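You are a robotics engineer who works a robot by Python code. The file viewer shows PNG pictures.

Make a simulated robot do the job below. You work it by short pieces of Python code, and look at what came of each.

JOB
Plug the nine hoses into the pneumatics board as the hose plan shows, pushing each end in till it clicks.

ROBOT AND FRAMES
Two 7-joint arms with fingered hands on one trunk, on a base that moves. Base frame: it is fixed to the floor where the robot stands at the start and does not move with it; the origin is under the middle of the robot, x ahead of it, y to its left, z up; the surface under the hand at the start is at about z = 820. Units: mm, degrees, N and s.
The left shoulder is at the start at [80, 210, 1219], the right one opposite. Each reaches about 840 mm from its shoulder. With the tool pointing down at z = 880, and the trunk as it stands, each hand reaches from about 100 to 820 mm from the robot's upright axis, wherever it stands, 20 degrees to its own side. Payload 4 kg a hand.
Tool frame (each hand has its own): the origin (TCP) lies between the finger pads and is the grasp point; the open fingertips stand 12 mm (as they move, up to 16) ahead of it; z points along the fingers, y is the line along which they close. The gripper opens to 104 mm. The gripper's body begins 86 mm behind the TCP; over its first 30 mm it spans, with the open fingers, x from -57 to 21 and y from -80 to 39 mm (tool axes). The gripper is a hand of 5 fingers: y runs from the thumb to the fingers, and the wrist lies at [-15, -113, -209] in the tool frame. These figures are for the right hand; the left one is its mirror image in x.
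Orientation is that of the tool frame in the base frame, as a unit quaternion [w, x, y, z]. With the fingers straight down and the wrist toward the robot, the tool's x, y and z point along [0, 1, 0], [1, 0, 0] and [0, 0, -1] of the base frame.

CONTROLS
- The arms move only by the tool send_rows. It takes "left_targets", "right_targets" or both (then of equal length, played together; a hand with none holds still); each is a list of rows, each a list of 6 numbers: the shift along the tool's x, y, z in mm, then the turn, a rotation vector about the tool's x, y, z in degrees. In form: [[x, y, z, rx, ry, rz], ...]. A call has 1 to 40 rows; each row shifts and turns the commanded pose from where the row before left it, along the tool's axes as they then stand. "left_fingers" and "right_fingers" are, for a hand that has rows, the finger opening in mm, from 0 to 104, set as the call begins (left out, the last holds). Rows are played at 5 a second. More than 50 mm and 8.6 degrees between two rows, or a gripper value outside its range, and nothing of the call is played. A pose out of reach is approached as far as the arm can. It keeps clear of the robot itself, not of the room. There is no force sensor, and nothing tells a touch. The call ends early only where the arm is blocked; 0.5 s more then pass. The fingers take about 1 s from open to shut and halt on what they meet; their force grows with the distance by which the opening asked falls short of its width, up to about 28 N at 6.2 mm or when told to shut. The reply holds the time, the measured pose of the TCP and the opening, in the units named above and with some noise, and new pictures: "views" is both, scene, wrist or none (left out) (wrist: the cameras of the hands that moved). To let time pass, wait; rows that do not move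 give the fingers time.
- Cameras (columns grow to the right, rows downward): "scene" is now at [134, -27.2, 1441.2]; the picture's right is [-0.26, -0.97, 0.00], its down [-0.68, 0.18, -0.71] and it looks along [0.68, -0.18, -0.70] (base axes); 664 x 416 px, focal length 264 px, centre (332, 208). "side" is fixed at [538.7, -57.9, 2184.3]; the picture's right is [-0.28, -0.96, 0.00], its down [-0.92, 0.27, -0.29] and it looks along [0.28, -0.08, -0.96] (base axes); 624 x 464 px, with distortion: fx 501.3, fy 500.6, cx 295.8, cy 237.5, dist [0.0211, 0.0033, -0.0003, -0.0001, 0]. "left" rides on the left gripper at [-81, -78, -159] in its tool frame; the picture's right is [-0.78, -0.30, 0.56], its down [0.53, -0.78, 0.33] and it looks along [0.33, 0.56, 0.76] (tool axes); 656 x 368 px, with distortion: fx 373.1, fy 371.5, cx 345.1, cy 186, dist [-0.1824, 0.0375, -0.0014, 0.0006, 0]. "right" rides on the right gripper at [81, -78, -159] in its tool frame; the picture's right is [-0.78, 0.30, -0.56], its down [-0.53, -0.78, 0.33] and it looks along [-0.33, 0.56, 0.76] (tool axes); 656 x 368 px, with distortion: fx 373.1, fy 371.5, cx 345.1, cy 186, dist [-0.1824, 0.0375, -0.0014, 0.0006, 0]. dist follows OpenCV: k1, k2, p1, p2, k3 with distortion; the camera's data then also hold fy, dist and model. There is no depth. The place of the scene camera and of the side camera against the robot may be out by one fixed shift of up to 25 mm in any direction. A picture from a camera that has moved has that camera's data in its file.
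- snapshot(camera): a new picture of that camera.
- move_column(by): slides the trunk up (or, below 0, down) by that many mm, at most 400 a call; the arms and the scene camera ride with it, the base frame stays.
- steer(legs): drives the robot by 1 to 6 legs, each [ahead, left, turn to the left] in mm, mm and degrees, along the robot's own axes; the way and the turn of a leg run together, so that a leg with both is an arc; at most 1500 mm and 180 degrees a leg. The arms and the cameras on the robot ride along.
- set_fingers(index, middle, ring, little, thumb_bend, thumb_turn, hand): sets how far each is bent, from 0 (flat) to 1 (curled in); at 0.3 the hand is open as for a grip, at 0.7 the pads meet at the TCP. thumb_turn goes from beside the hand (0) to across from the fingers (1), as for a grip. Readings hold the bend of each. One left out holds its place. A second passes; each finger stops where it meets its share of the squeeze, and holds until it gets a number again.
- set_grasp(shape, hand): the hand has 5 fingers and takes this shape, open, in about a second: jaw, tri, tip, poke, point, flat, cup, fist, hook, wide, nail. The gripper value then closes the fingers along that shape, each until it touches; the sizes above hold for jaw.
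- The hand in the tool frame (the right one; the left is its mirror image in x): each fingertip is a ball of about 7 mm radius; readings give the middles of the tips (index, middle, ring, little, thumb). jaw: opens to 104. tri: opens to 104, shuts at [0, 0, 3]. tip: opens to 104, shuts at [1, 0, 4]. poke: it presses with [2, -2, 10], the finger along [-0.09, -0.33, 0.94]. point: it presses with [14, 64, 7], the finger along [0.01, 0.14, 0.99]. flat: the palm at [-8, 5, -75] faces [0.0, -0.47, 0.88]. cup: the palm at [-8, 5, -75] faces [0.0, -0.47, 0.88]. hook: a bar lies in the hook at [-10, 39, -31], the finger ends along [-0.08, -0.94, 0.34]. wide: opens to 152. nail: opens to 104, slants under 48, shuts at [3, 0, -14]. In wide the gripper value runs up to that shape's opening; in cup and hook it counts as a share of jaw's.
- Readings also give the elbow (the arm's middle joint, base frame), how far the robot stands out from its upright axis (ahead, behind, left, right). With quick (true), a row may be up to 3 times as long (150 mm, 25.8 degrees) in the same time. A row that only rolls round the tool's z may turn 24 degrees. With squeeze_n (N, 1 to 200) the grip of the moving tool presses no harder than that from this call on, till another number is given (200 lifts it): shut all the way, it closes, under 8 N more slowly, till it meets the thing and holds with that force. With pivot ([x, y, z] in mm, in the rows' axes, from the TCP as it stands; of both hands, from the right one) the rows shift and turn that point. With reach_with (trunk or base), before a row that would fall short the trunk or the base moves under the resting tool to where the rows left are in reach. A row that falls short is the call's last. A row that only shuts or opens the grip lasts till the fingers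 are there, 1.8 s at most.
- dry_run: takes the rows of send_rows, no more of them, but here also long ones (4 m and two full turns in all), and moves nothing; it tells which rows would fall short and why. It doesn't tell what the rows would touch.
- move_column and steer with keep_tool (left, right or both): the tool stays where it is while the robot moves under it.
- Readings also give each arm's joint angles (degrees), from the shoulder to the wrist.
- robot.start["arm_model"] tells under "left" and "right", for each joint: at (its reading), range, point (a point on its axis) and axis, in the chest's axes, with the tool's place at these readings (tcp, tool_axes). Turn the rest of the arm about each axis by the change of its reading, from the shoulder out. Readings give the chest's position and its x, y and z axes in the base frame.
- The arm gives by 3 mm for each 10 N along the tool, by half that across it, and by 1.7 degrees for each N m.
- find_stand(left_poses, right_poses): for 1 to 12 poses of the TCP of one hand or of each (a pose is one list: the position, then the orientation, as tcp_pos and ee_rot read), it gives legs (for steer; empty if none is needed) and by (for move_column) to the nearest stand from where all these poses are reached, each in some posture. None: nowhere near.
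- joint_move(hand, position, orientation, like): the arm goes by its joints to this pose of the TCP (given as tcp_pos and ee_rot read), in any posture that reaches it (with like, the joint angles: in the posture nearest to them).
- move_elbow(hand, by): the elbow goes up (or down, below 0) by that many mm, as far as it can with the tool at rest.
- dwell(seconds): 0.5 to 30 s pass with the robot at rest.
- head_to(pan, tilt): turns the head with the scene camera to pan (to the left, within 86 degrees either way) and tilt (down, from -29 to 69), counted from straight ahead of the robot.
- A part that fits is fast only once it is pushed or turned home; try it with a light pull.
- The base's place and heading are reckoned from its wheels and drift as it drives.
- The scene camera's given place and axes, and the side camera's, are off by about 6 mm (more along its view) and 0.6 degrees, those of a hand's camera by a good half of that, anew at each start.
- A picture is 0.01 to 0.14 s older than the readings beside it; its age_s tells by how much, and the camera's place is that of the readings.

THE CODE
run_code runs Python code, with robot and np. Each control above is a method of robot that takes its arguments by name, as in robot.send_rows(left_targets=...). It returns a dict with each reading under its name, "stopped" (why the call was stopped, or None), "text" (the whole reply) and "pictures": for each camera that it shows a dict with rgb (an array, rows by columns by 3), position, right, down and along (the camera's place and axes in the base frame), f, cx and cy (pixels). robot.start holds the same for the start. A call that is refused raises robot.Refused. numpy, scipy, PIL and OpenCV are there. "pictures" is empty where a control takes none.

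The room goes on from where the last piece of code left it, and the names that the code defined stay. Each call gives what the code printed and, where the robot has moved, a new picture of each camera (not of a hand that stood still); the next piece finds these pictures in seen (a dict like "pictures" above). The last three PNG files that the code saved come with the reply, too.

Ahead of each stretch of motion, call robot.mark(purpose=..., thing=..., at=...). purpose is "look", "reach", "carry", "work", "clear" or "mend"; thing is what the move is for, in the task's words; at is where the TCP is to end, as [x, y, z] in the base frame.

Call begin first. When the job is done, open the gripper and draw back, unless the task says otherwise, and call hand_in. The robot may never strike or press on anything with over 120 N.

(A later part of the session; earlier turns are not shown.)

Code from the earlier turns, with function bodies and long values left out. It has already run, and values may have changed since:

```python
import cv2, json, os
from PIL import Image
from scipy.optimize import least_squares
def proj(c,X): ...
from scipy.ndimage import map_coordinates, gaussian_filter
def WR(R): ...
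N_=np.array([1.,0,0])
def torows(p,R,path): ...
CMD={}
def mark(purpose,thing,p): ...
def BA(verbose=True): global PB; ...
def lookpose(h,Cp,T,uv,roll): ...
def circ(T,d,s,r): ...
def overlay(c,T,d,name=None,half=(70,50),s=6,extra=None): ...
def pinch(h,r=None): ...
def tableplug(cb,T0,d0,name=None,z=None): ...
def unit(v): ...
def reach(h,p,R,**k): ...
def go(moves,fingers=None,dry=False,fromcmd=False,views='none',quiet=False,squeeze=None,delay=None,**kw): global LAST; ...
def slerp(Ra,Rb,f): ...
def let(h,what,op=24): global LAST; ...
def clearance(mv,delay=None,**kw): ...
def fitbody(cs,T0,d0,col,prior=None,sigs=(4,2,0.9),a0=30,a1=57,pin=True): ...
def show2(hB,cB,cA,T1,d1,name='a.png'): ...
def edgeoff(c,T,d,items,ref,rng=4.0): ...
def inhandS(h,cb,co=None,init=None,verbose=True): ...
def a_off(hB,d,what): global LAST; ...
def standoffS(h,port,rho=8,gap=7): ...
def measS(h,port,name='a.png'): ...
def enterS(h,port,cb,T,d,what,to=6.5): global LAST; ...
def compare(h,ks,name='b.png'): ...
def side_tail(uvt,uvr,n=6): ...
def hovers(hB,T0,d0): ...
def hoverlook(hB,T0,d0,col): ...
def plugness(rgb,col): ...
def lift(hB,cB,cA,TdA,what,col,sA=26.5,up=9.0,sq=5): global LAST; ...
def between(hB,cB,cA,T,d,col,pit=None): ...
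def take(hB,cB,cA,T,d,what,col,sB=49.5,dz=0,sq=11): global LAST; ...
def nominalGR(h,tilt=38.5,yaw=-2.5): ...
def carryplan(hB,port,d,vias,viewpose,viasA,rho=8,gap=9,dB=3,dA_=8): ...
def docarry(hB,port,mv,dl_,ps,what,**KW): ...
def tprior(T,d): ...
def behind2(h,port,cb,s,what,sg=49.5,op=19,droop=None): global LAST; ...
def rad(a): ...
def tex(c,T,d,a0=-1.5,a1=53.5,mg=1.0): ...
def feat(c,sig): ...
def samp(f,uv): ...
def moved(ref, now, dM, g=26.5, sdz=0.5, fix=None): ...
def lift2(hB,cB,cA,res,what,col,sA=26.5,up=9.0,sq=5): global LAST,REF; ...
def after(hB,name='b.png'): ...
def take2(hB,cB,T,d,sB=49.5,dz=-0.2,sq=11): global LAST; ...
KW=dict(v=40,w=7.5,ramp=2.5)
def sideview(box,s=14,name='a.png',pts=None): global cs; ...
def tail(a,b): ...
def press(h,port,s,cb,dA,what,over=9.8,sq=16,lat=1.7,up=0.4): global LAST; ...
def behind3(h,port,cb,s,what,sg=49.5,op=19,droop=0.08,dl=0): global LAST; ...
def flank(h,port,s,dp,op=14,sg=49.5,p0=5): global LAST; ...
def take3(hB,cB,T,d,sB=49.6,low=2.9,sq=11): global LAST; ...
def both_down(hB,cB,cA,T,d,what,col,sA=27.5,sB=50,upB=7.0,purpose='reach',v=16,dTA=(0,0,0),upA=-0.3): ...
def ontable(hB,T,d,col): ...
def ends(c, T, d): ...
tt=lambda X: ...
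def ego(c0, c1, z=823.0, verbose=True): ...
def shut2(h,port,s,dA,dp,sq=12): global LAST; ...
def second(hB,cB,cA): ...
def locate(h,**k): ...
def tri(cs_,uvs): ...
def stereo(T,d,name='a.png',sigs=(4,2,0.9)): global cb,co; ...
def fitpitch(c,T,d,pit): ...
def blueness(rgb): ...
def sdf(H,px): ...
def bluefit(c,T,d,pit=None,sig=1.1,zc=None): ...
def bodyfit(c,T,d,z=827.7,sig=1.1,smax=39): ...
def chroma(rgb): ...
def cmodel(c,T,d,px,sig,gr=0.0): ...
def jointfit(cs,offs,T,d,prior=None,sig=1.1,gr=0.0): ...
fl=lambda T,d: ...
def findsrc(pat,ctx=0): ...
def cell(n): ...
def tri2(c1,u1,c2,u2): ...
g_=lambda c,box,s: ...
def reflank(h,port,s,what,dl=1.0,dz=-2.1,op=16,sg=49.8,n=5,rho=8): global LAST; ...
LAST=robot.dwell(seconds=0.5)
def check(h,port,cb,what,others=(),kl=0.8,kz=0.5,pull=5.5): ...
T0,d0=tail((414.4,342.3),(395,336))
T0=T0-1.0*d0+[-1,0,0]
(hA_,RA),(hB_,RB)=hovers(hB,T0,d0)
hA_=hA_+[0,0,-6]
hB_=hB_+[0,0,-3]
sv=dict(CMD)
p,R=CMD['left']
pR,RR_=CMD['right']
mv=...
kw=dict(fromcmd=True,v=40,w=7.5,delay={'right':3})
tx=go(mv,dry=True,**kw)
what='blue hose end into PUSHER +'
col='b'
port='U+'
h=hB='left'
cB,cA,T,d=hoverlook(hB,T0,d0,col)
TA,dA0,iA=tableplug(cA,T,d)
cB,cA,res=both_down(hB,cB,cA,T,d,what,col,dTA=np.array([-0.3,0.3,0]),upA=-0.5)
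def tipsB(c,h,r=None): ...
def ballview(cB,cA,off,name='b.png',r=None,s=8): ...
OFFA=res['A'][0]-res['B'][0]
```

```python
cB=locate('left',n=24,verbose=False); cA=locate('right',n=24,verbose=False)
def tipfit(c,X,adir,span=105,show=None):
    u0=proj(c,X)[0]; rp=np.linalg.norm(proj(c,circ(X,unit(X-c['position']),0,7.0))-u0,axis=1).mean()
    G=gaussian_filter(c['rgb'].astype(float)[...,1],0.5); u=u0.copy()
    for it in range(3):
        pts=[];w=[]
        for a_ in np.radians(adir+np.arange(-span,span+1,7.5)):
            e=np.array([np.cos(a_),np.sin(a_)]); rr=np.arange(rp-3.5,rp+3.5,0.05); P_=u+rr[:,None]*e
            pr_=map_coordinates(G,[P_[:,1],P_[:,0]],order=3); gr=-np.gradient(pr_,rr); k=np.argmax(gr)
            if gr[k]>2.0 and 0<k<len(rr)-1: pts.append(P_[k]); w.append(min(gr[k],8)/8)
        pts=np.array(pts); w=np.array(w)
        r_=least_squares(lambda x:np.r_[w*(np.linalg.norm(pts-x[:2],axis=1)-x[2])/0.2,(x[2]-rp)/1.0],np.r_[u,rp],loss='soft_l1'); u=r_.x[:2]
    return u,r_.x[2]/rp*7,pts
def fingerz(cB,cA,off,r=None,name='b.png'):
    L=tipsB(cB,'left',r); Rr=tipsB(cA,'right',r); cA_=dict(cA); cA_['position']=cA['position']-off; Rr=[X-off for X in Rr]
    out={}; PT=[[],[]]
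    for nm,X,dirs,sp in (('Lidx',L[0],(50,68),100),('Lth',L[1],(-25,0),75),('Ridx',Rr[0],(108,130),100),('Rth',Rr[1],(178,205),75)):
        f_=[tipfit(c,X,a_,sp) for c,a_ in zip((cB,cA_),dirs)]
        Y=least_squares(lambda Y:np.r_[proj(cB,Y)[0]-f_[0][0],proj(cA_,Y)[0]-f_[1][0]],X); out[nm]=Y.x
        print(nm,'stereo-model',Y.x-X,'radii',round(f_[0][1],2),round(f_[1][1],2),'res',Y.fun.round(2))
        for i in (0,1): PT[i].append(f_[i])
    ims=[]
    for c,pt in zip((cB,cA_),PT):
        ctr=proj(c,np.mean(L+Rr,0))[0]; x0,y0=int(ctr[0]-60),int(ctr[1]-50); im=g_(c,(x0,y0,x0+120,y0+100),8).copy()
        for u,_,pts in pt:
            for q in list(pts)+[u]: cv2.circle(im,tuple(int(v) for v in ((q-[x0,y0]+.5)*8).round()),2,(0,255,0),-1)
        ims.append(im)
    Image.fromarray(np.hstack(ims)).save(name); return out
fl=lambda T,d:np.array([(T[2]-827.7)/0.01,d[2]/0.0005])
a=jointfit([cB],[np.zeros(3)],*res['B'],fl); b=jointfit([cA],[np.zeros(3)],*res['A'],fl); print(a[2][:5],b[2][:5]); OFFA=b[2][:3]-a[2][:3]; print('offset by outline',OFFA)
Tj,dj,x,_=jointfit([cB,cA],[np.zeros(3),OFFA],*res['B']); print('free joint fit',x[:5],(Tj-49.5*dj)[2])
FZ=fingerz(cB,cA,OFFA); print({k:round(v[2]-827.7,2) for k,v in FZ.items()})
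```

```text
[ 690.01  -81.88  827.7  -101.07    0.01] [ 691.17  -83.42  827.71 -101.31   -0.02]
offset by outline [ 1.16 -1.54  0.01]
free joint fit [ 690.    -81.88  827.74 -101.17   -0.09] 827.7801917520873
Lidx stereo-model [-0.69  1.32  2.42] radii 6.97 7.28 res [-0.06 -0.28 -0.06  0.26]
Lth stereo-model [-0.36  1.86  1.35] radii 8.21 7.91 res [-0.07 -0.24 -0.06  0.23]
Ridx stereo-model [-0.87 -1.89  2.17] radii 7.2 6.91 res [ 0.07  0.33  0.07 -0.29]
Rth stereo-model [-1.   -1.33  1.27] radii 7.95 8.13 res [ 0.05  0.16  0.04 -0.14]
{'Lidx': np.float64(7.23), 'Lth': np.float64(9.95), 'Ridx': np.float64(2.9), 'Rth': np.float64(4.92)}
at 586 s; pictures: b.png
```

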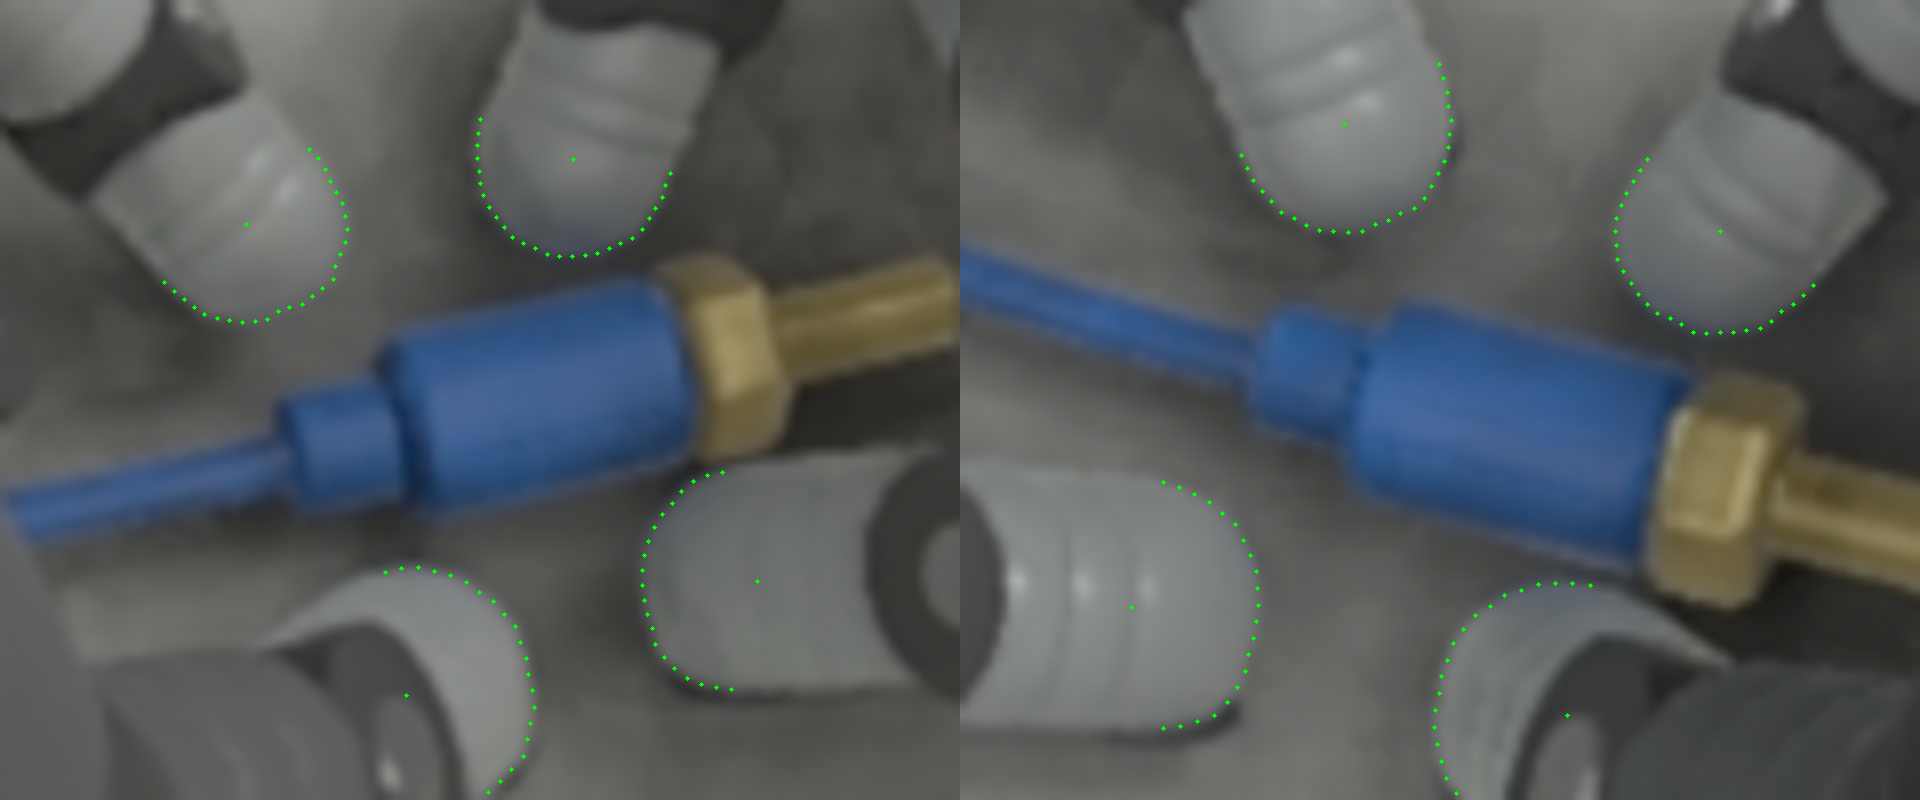

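```python
FZ0=FZ; OFF0=OFFA.copy()
cB,cA,T,d=lift2(hB,cB,cA,res,what,col,sA=26.6,up=8.0); T,d=second(hB,cB,cA)
def relz(T,d,s=49.3):
    global cB,cA
    cB=locate('left',n=16,verbose=False); cA=locate('right',n=16,verbose=False)
    Tj,dj,x,cs_=jointfit([cB,cA],[np.zeros(3),OFF0],T,d); F=fingerz(cB,cA,OFF0,name='c.png')
    Mz=(F['Lidx'][2]+F['Lth'][2])/2-1.75; M=cB['p']+cB['R']@pinch('left')[0]
    print('joint',x[:5],'sleeve z %.2f'%(Tj-s*dj)[2],'pinch z stereo %.2f model %.2f'%(Mz,M[2]),'residual %.2f'%((Tj-s*dj)[2]-Mz),'togo',Tj-s*dj-M,'lag',cB['p']-CMD['left'][0])
    Image.fromarray(np.hstack([overlay(cB,Tj,dj,half=(80,50)),overlay(cA,Tj+OFF0,dj,half=(80,50))])).save('a.png'); return Tj,dj
Tj,dj=relz(T,d)
```

```text
A gap 24.8 t 588.7
pinch travel [ 0.02 -2.34  8.9 ] plug motion [-0.55 -1.55  8.88  2.48  1.36  0.93  0.99] cost 4724
B to go [-0.52 -1.56  1.52] B gap 36.7 lagB [-1.14  1.4  -0.38]
B only [-0.52 -1.56  8.9   2.34  1.65  0.93] 2646 [-0.43 -1.58  1.43]
Lidx stereo-model [-0.91  1.57  3.14] radii 7.08 7.31 res [-0.04 -0.14 -0.03  0.14]
Lth stereo-model [-0.74  2.13  2.77] radii 8.15 8.12 res [-0.04 -0.12 -0.03  0.13]
Ridx stereo-model [-0.25 -1.76  2.72] radii 7.51 7.18 res [ 0.1   0.36  0.07 -0.34]
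Rth stereo-model [-1.33 -1.35  0.98] radii 7.76 8.08 res [ 0.08  0.24  0.05 -0.23]
joint [689.46 -83.51 836.59 -98.54   1.06] sleeve z 836.18 pinch z stereo 835.81 model 834.60 residual 0.37 togo [ 0.14 -1.56  1.58] lag [-1.14  1.4  -0.38]
at 589 s; pictures: scene, right, side, b.png, c.png, a.png
```

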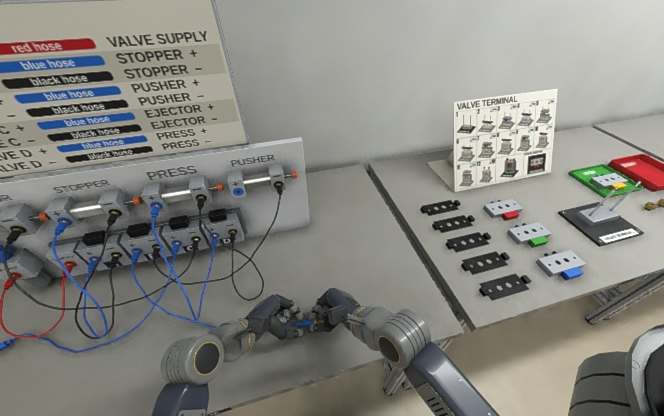

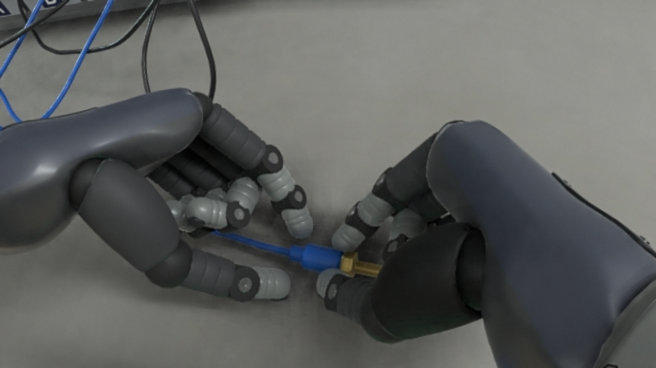

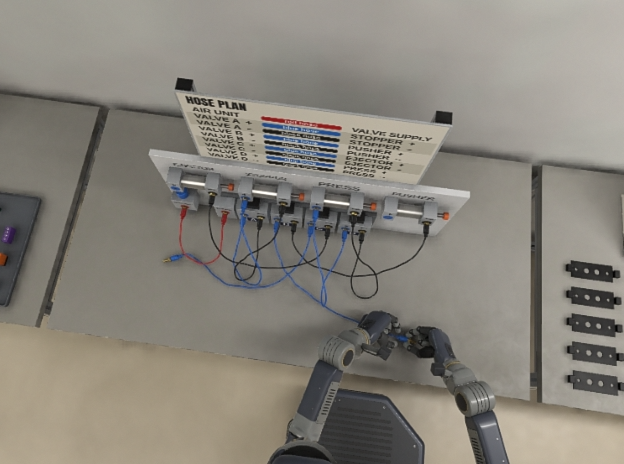

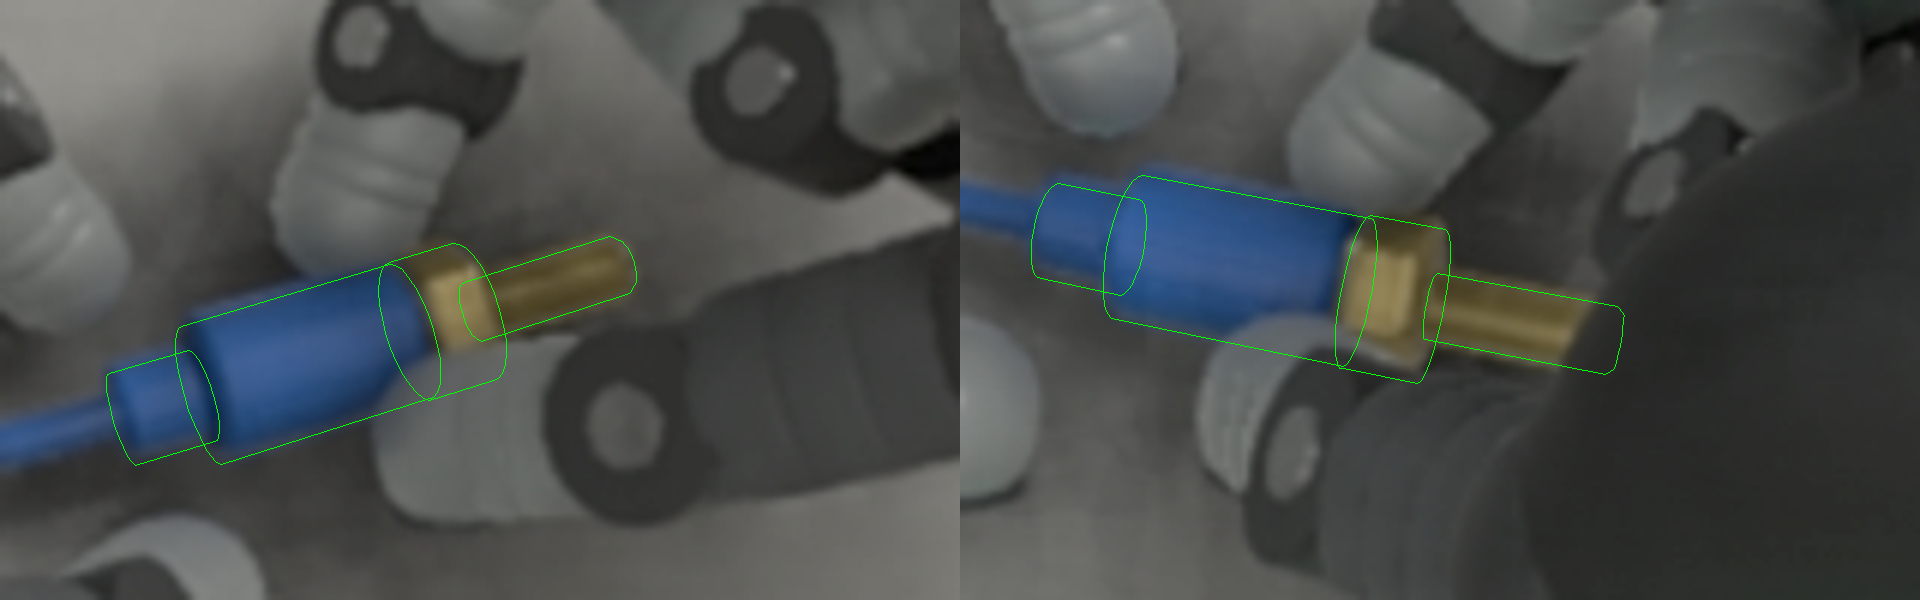

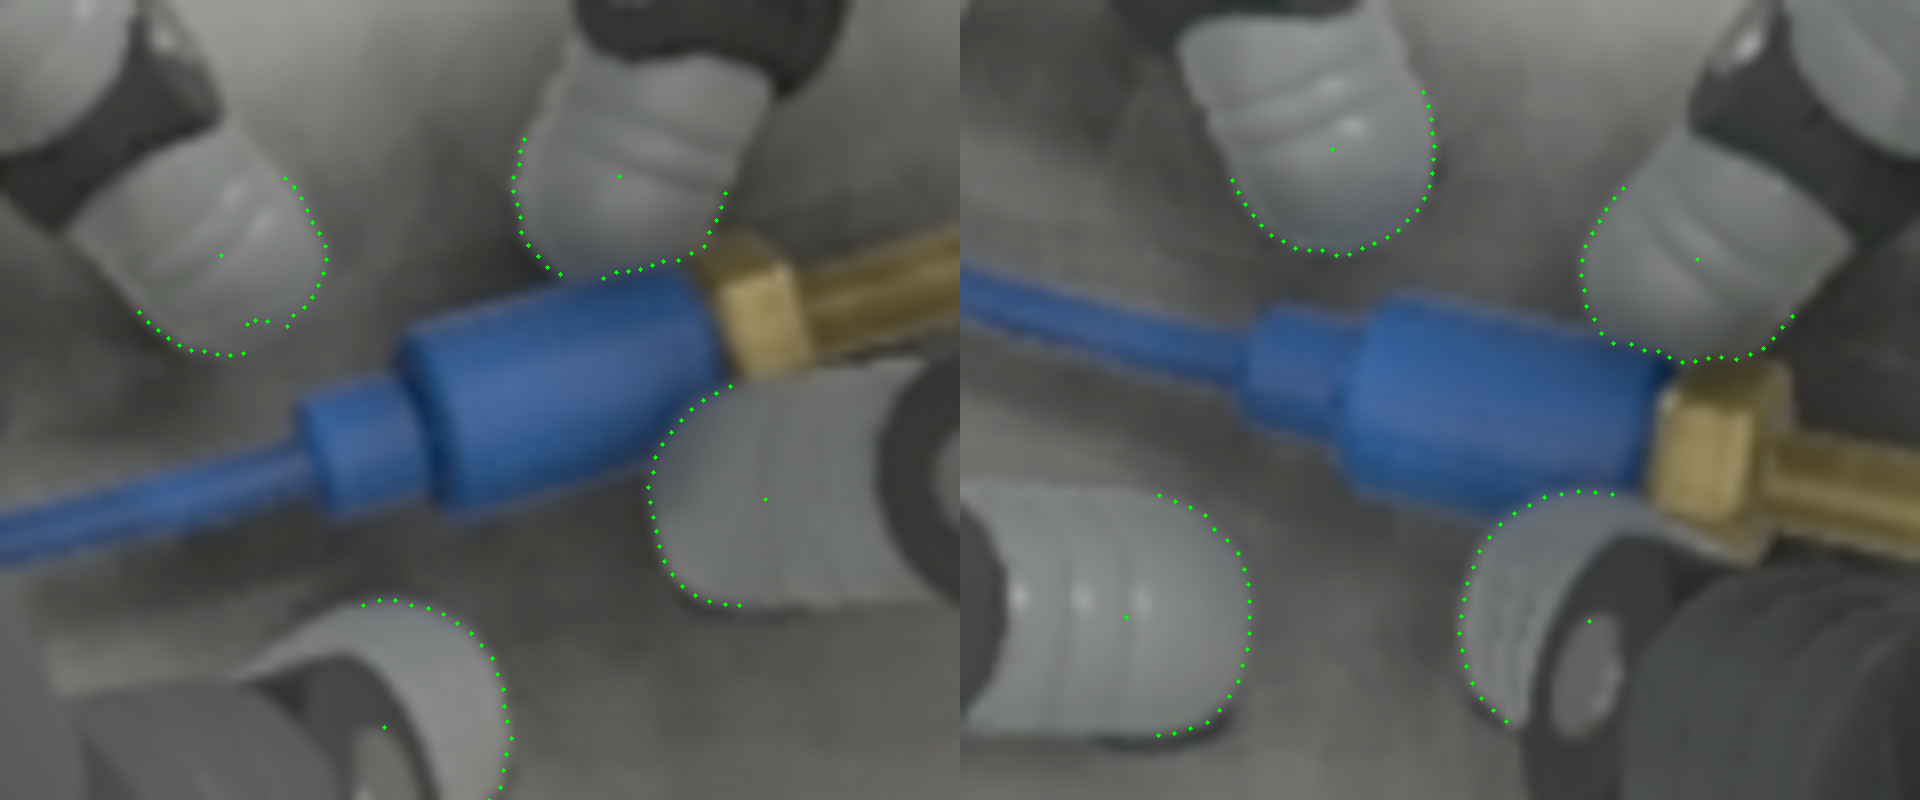

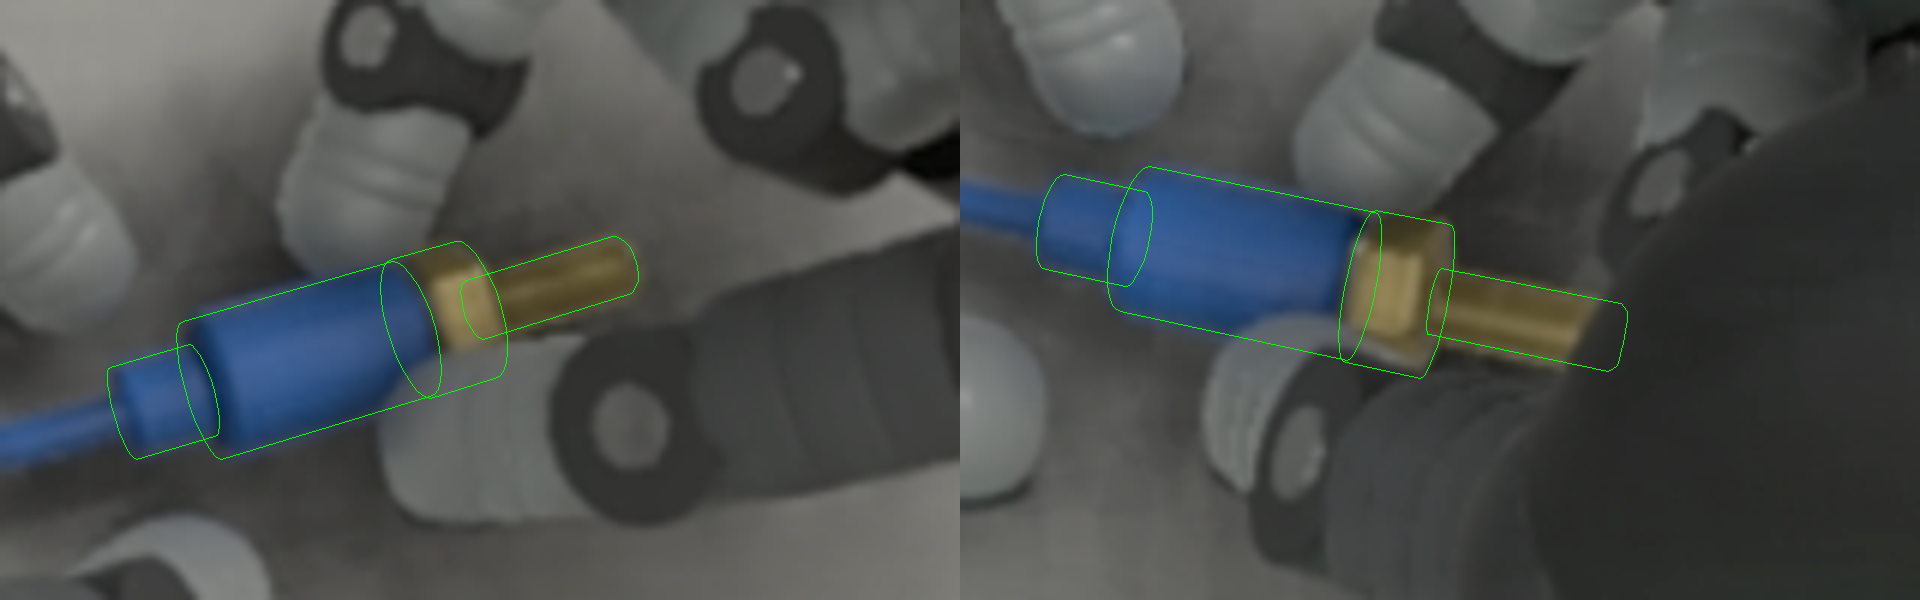

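```python
p,R=CMD['left']; q=p+[-0.1,-2.6,-0.8]
LAST=robot.send_rows(views='none',squeeze_n=9,left_targets=torows(p,R,[(q,R)]*5),left_fingers=0); CMD['left']=(q,R)
print(pinch('left'),pinch('right'),LAST['left_fingertips'][0],LAST['left_fingertips'][4],LAST['t'])
Tk,dk=relz(Tj,dj); M=cB['p']+cB['R']@pinch('left')[0]; print('s',(Tk-M)@dk)
```

```text
(array([-0.35, -0.2 ,  3.65]), array([-0.02,  1.  ,  0.05]), np.float64(19.42318202561053)) (array([ 0.7 , -0.5 ,  3.75]), array([0.01, 1.  , 0.06]), np.float64(24.846126458665545)) [-0.5, 9.5, 4.1] [-0.2, -9.9, 3.2] 590.2
Lidx stereo-model [ 0.74 -0.91 -7.42] radii 7.16 5.86 res [ 0.76  2.86  0.62 -2.86]
Lth stereo-model [-1.53  2.29  3.67] radii 8.11 7.75 res [-0.05 -0.19 -0.04  0.19]
Ridx stereo-model [-1.21 -1.84  4.35] radii 7.39 7.12 res [ 0.07  0.27  0.05 -0.26]
Rth stereo-model [-2.   -1.59  3.01] radii 7.87 8.09 res [ 0.07  0.22  0.05 -0.21]
joint [688.55 -83.74 838.63 -99.16   2.71] sleeve z 837.58 pinch z stereo 830.11 model 833.73 residual 7.47 togo [-1.05  1.94  3.84] lag [-0.83  0.42 -0.27]
s 47.74008159642207
at 590 s; pictures: scene, left, side, c.png, a.png
```

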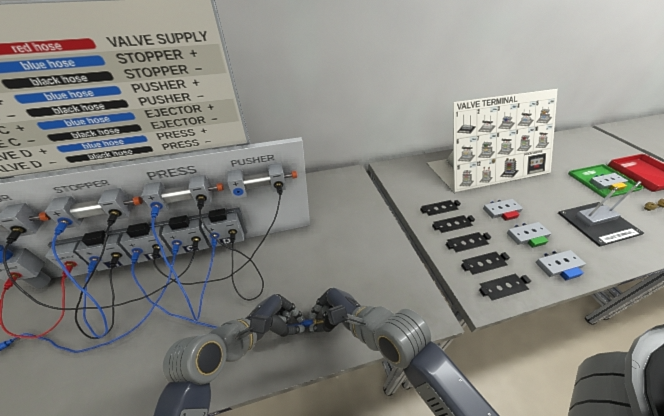

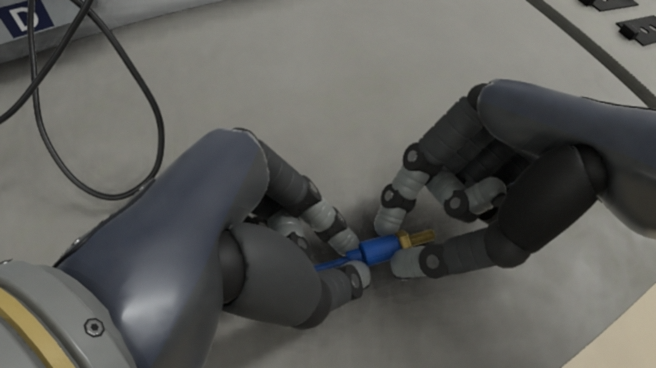

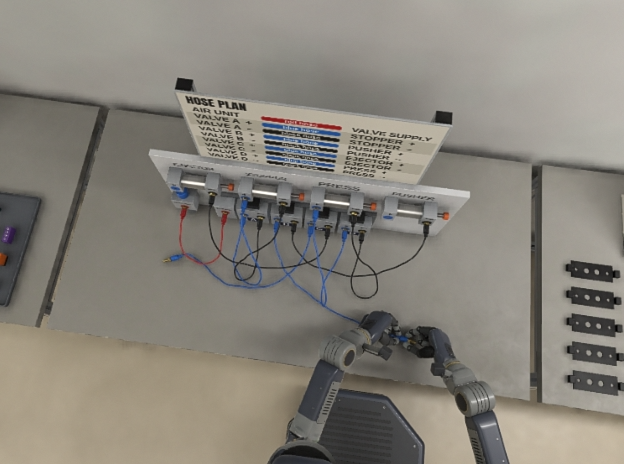

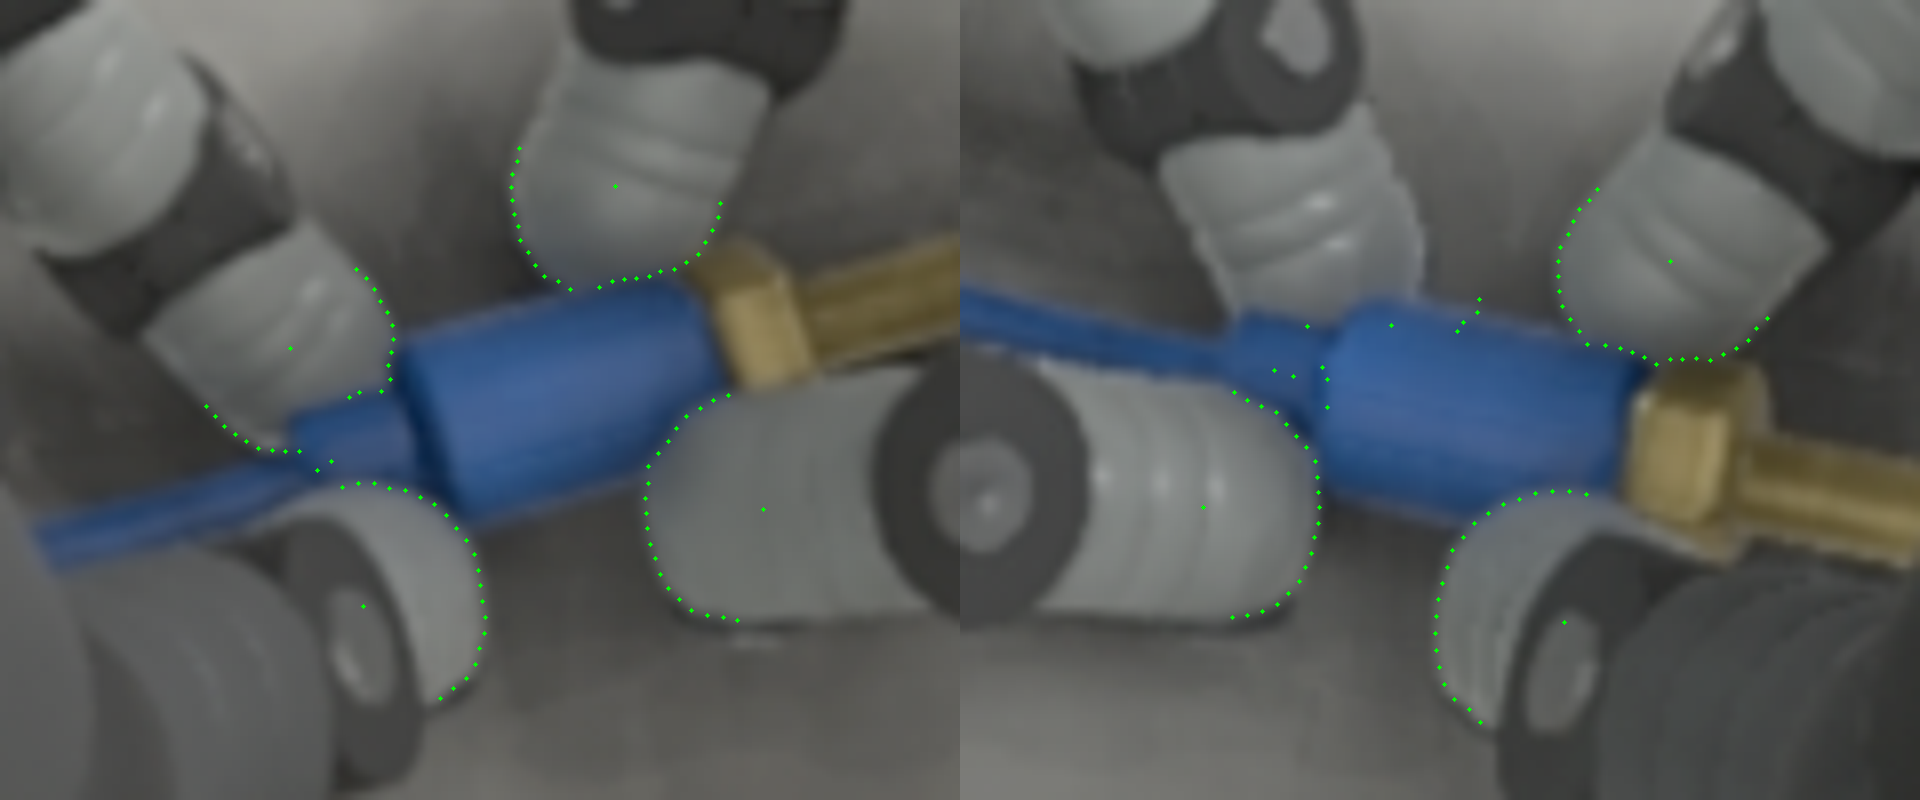

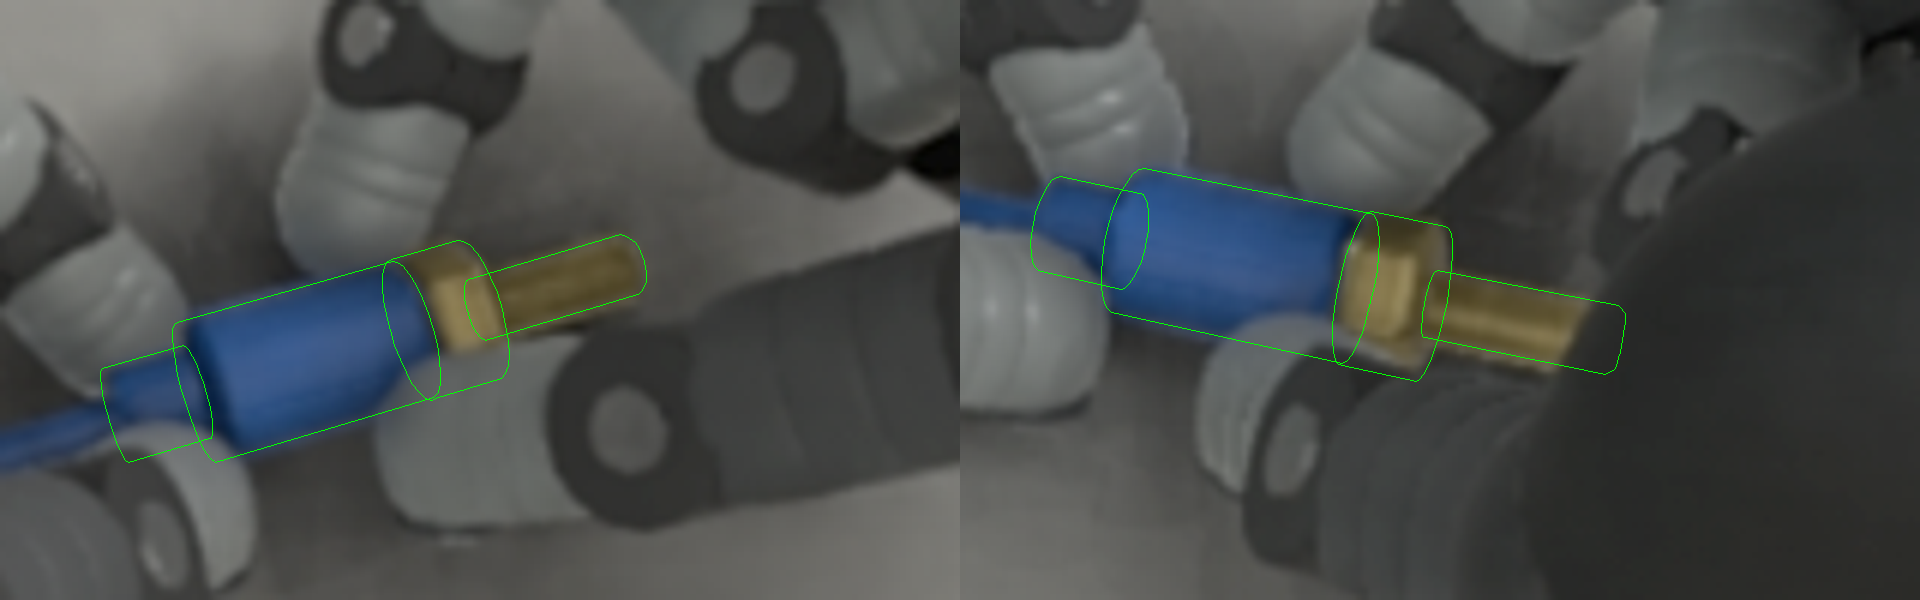

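```python
d=dk
view=lookpose('right',PB[port]+np.array([-220,-320,125.]),PB[port]-25*N_,(190,130),10); print(view[0])
mv,dl_,ps=carryplan(hB,port,d,[((715,-28,925),0.28),((760,4,1010),0.7),((825,20,1042),0.97)],view,[((735,-175,935),0.28),((815,-215,1030),0.78)],rho=8,dB=2,dA_=4,gap=10)
mv['right'][0]=(mv['right'][0][0]+10*unit(d*[1,1,0]),mv['right'][0][1])
clearance(mv,dl_,**KW); tx=go(mv,fromcmd=True,delay=dl_,dry=True,**KW); print(tx[:60])
rr=[[reach(hh,*w) for w in mv[hh]] for hh in mv]; print(rr)
```

```text
[ 871.13 -219.82 1054.86]
rows 21 hand gap [1, 1, 1, 6, 16, 29, 41, 60, 87, 113, 134, 153, 171, 189, 202, 207, 205, 185, 167, 158, 156, 157] 
  board gap [197, 197, 197, 196, 196, 195, 192, 189, 186, 170, 152, 129, 105, 78, 52, 33, 23, 23, 23, 23, 23, 23]
every row is in reach
left fingertips at the last pose, as n
[[39, 24, 18, 30, 31, 32, 32], [26, 28, 39, 46]]
at 590 s; pictures: scene, side
```

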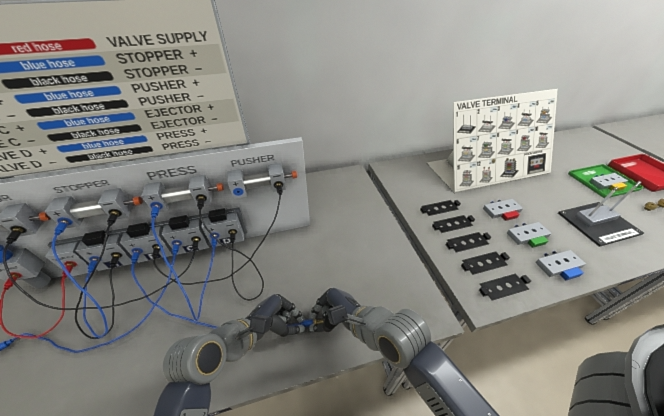

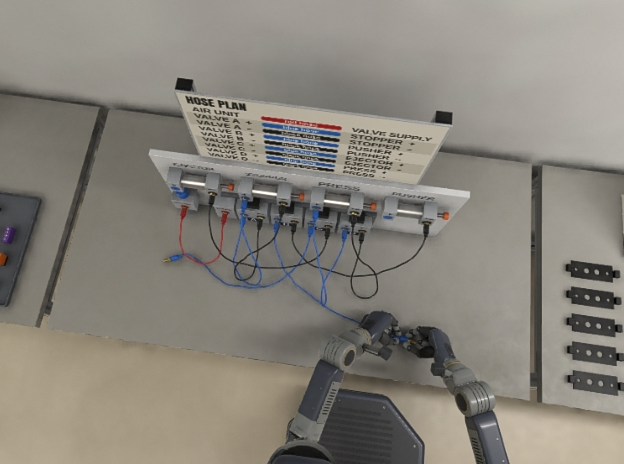

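```python
cb,T,d=docarry(hB,port,mv,dl_,ps,what,**KW)
```

```text
inhand tip [-38.95  -3.39  35.01] tilt 39.3 yaw -3.3 s 49.0 e -0.12 y -0.04 w 19.5 [-0.0] [39.1] {'rms': 0.073, 'nuis': array([-0.25, -0.09])}
  inhand tip [-39.7   -4.05  33.57] tilt 37.5 yaw -3.9 s 48.7 e -0.1 y -0.16 w 19.5 [-0.0, -0.1, -0.0, 0.0, 0.1, 0.1] [38.5, 15.4, 7.8] {'rms': 0.077, 'nuis': array([-0.17, -0.26])}
stereo [-10.21   0.69   3.4 ] [-1.2  1.5] ['P+', 'P-', 'U+', 'B-', 'C-'] t 596.3
at 596 s; pictures: scene, right, left, side, a.png
```

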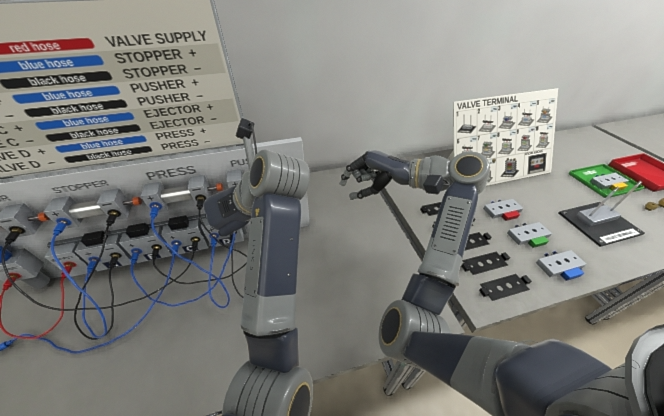

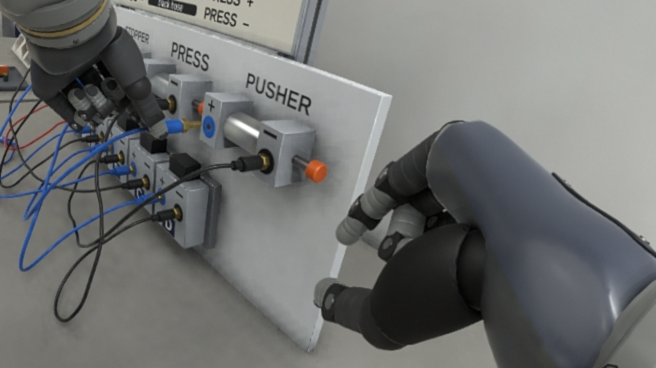

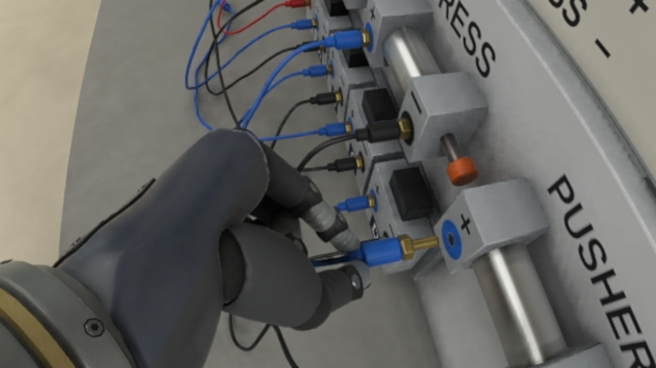

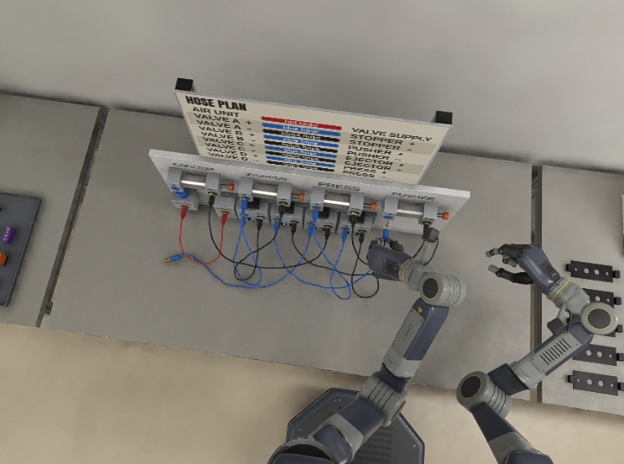

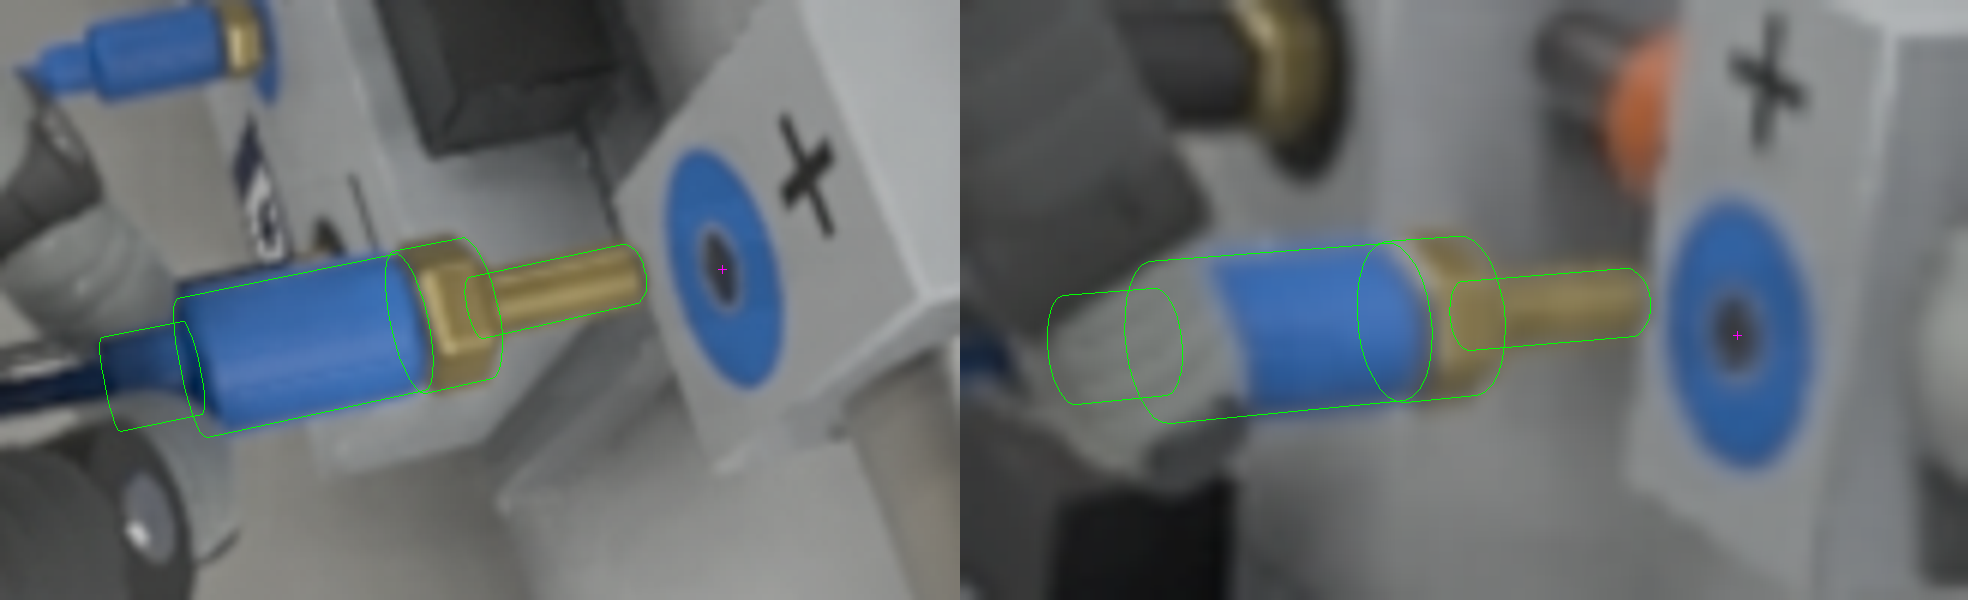

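```python
s,cb,dA=enterS(h,port,cb,T,d,what)
```

```text
inhand tip [-40.    -4.33  33.07] tilt 36.8 yaw -3.5 s 48.5 e -0.23 y -0.36 w 20.5 [-0.0, -0.0, -0.1, -0.1, 0.0, 0.7] [39.5, 15.4, 8.4] {'rms': 0.093, 'nuis': array([-0.05, -0.48])}
stereo [-4.74  0.42 -0.63] [0.4 0.8] ['P+', 'P-', 'U+', 'B-', 'C-'] t 597.5
depth 4.82 relief l (0.65, 5.9) lag [-0.65 -0.54  0.09] rot [0.28 0.25 0.46] pinch [-43.73  -0.81   0.15] idx [-1.0, 8.0, 3.8] th [0.4, -10.8, 3.2] t 599.0
skewS [0.6 0.6] [(np.float64(-0.6), 46.1), (np.float64(-0.6), 16.9)]
  grip s 48.6 off axis [-0.3   0.62] gap 18.9
at 599 s; pictures: scene, left, side, b.png, a.png
```

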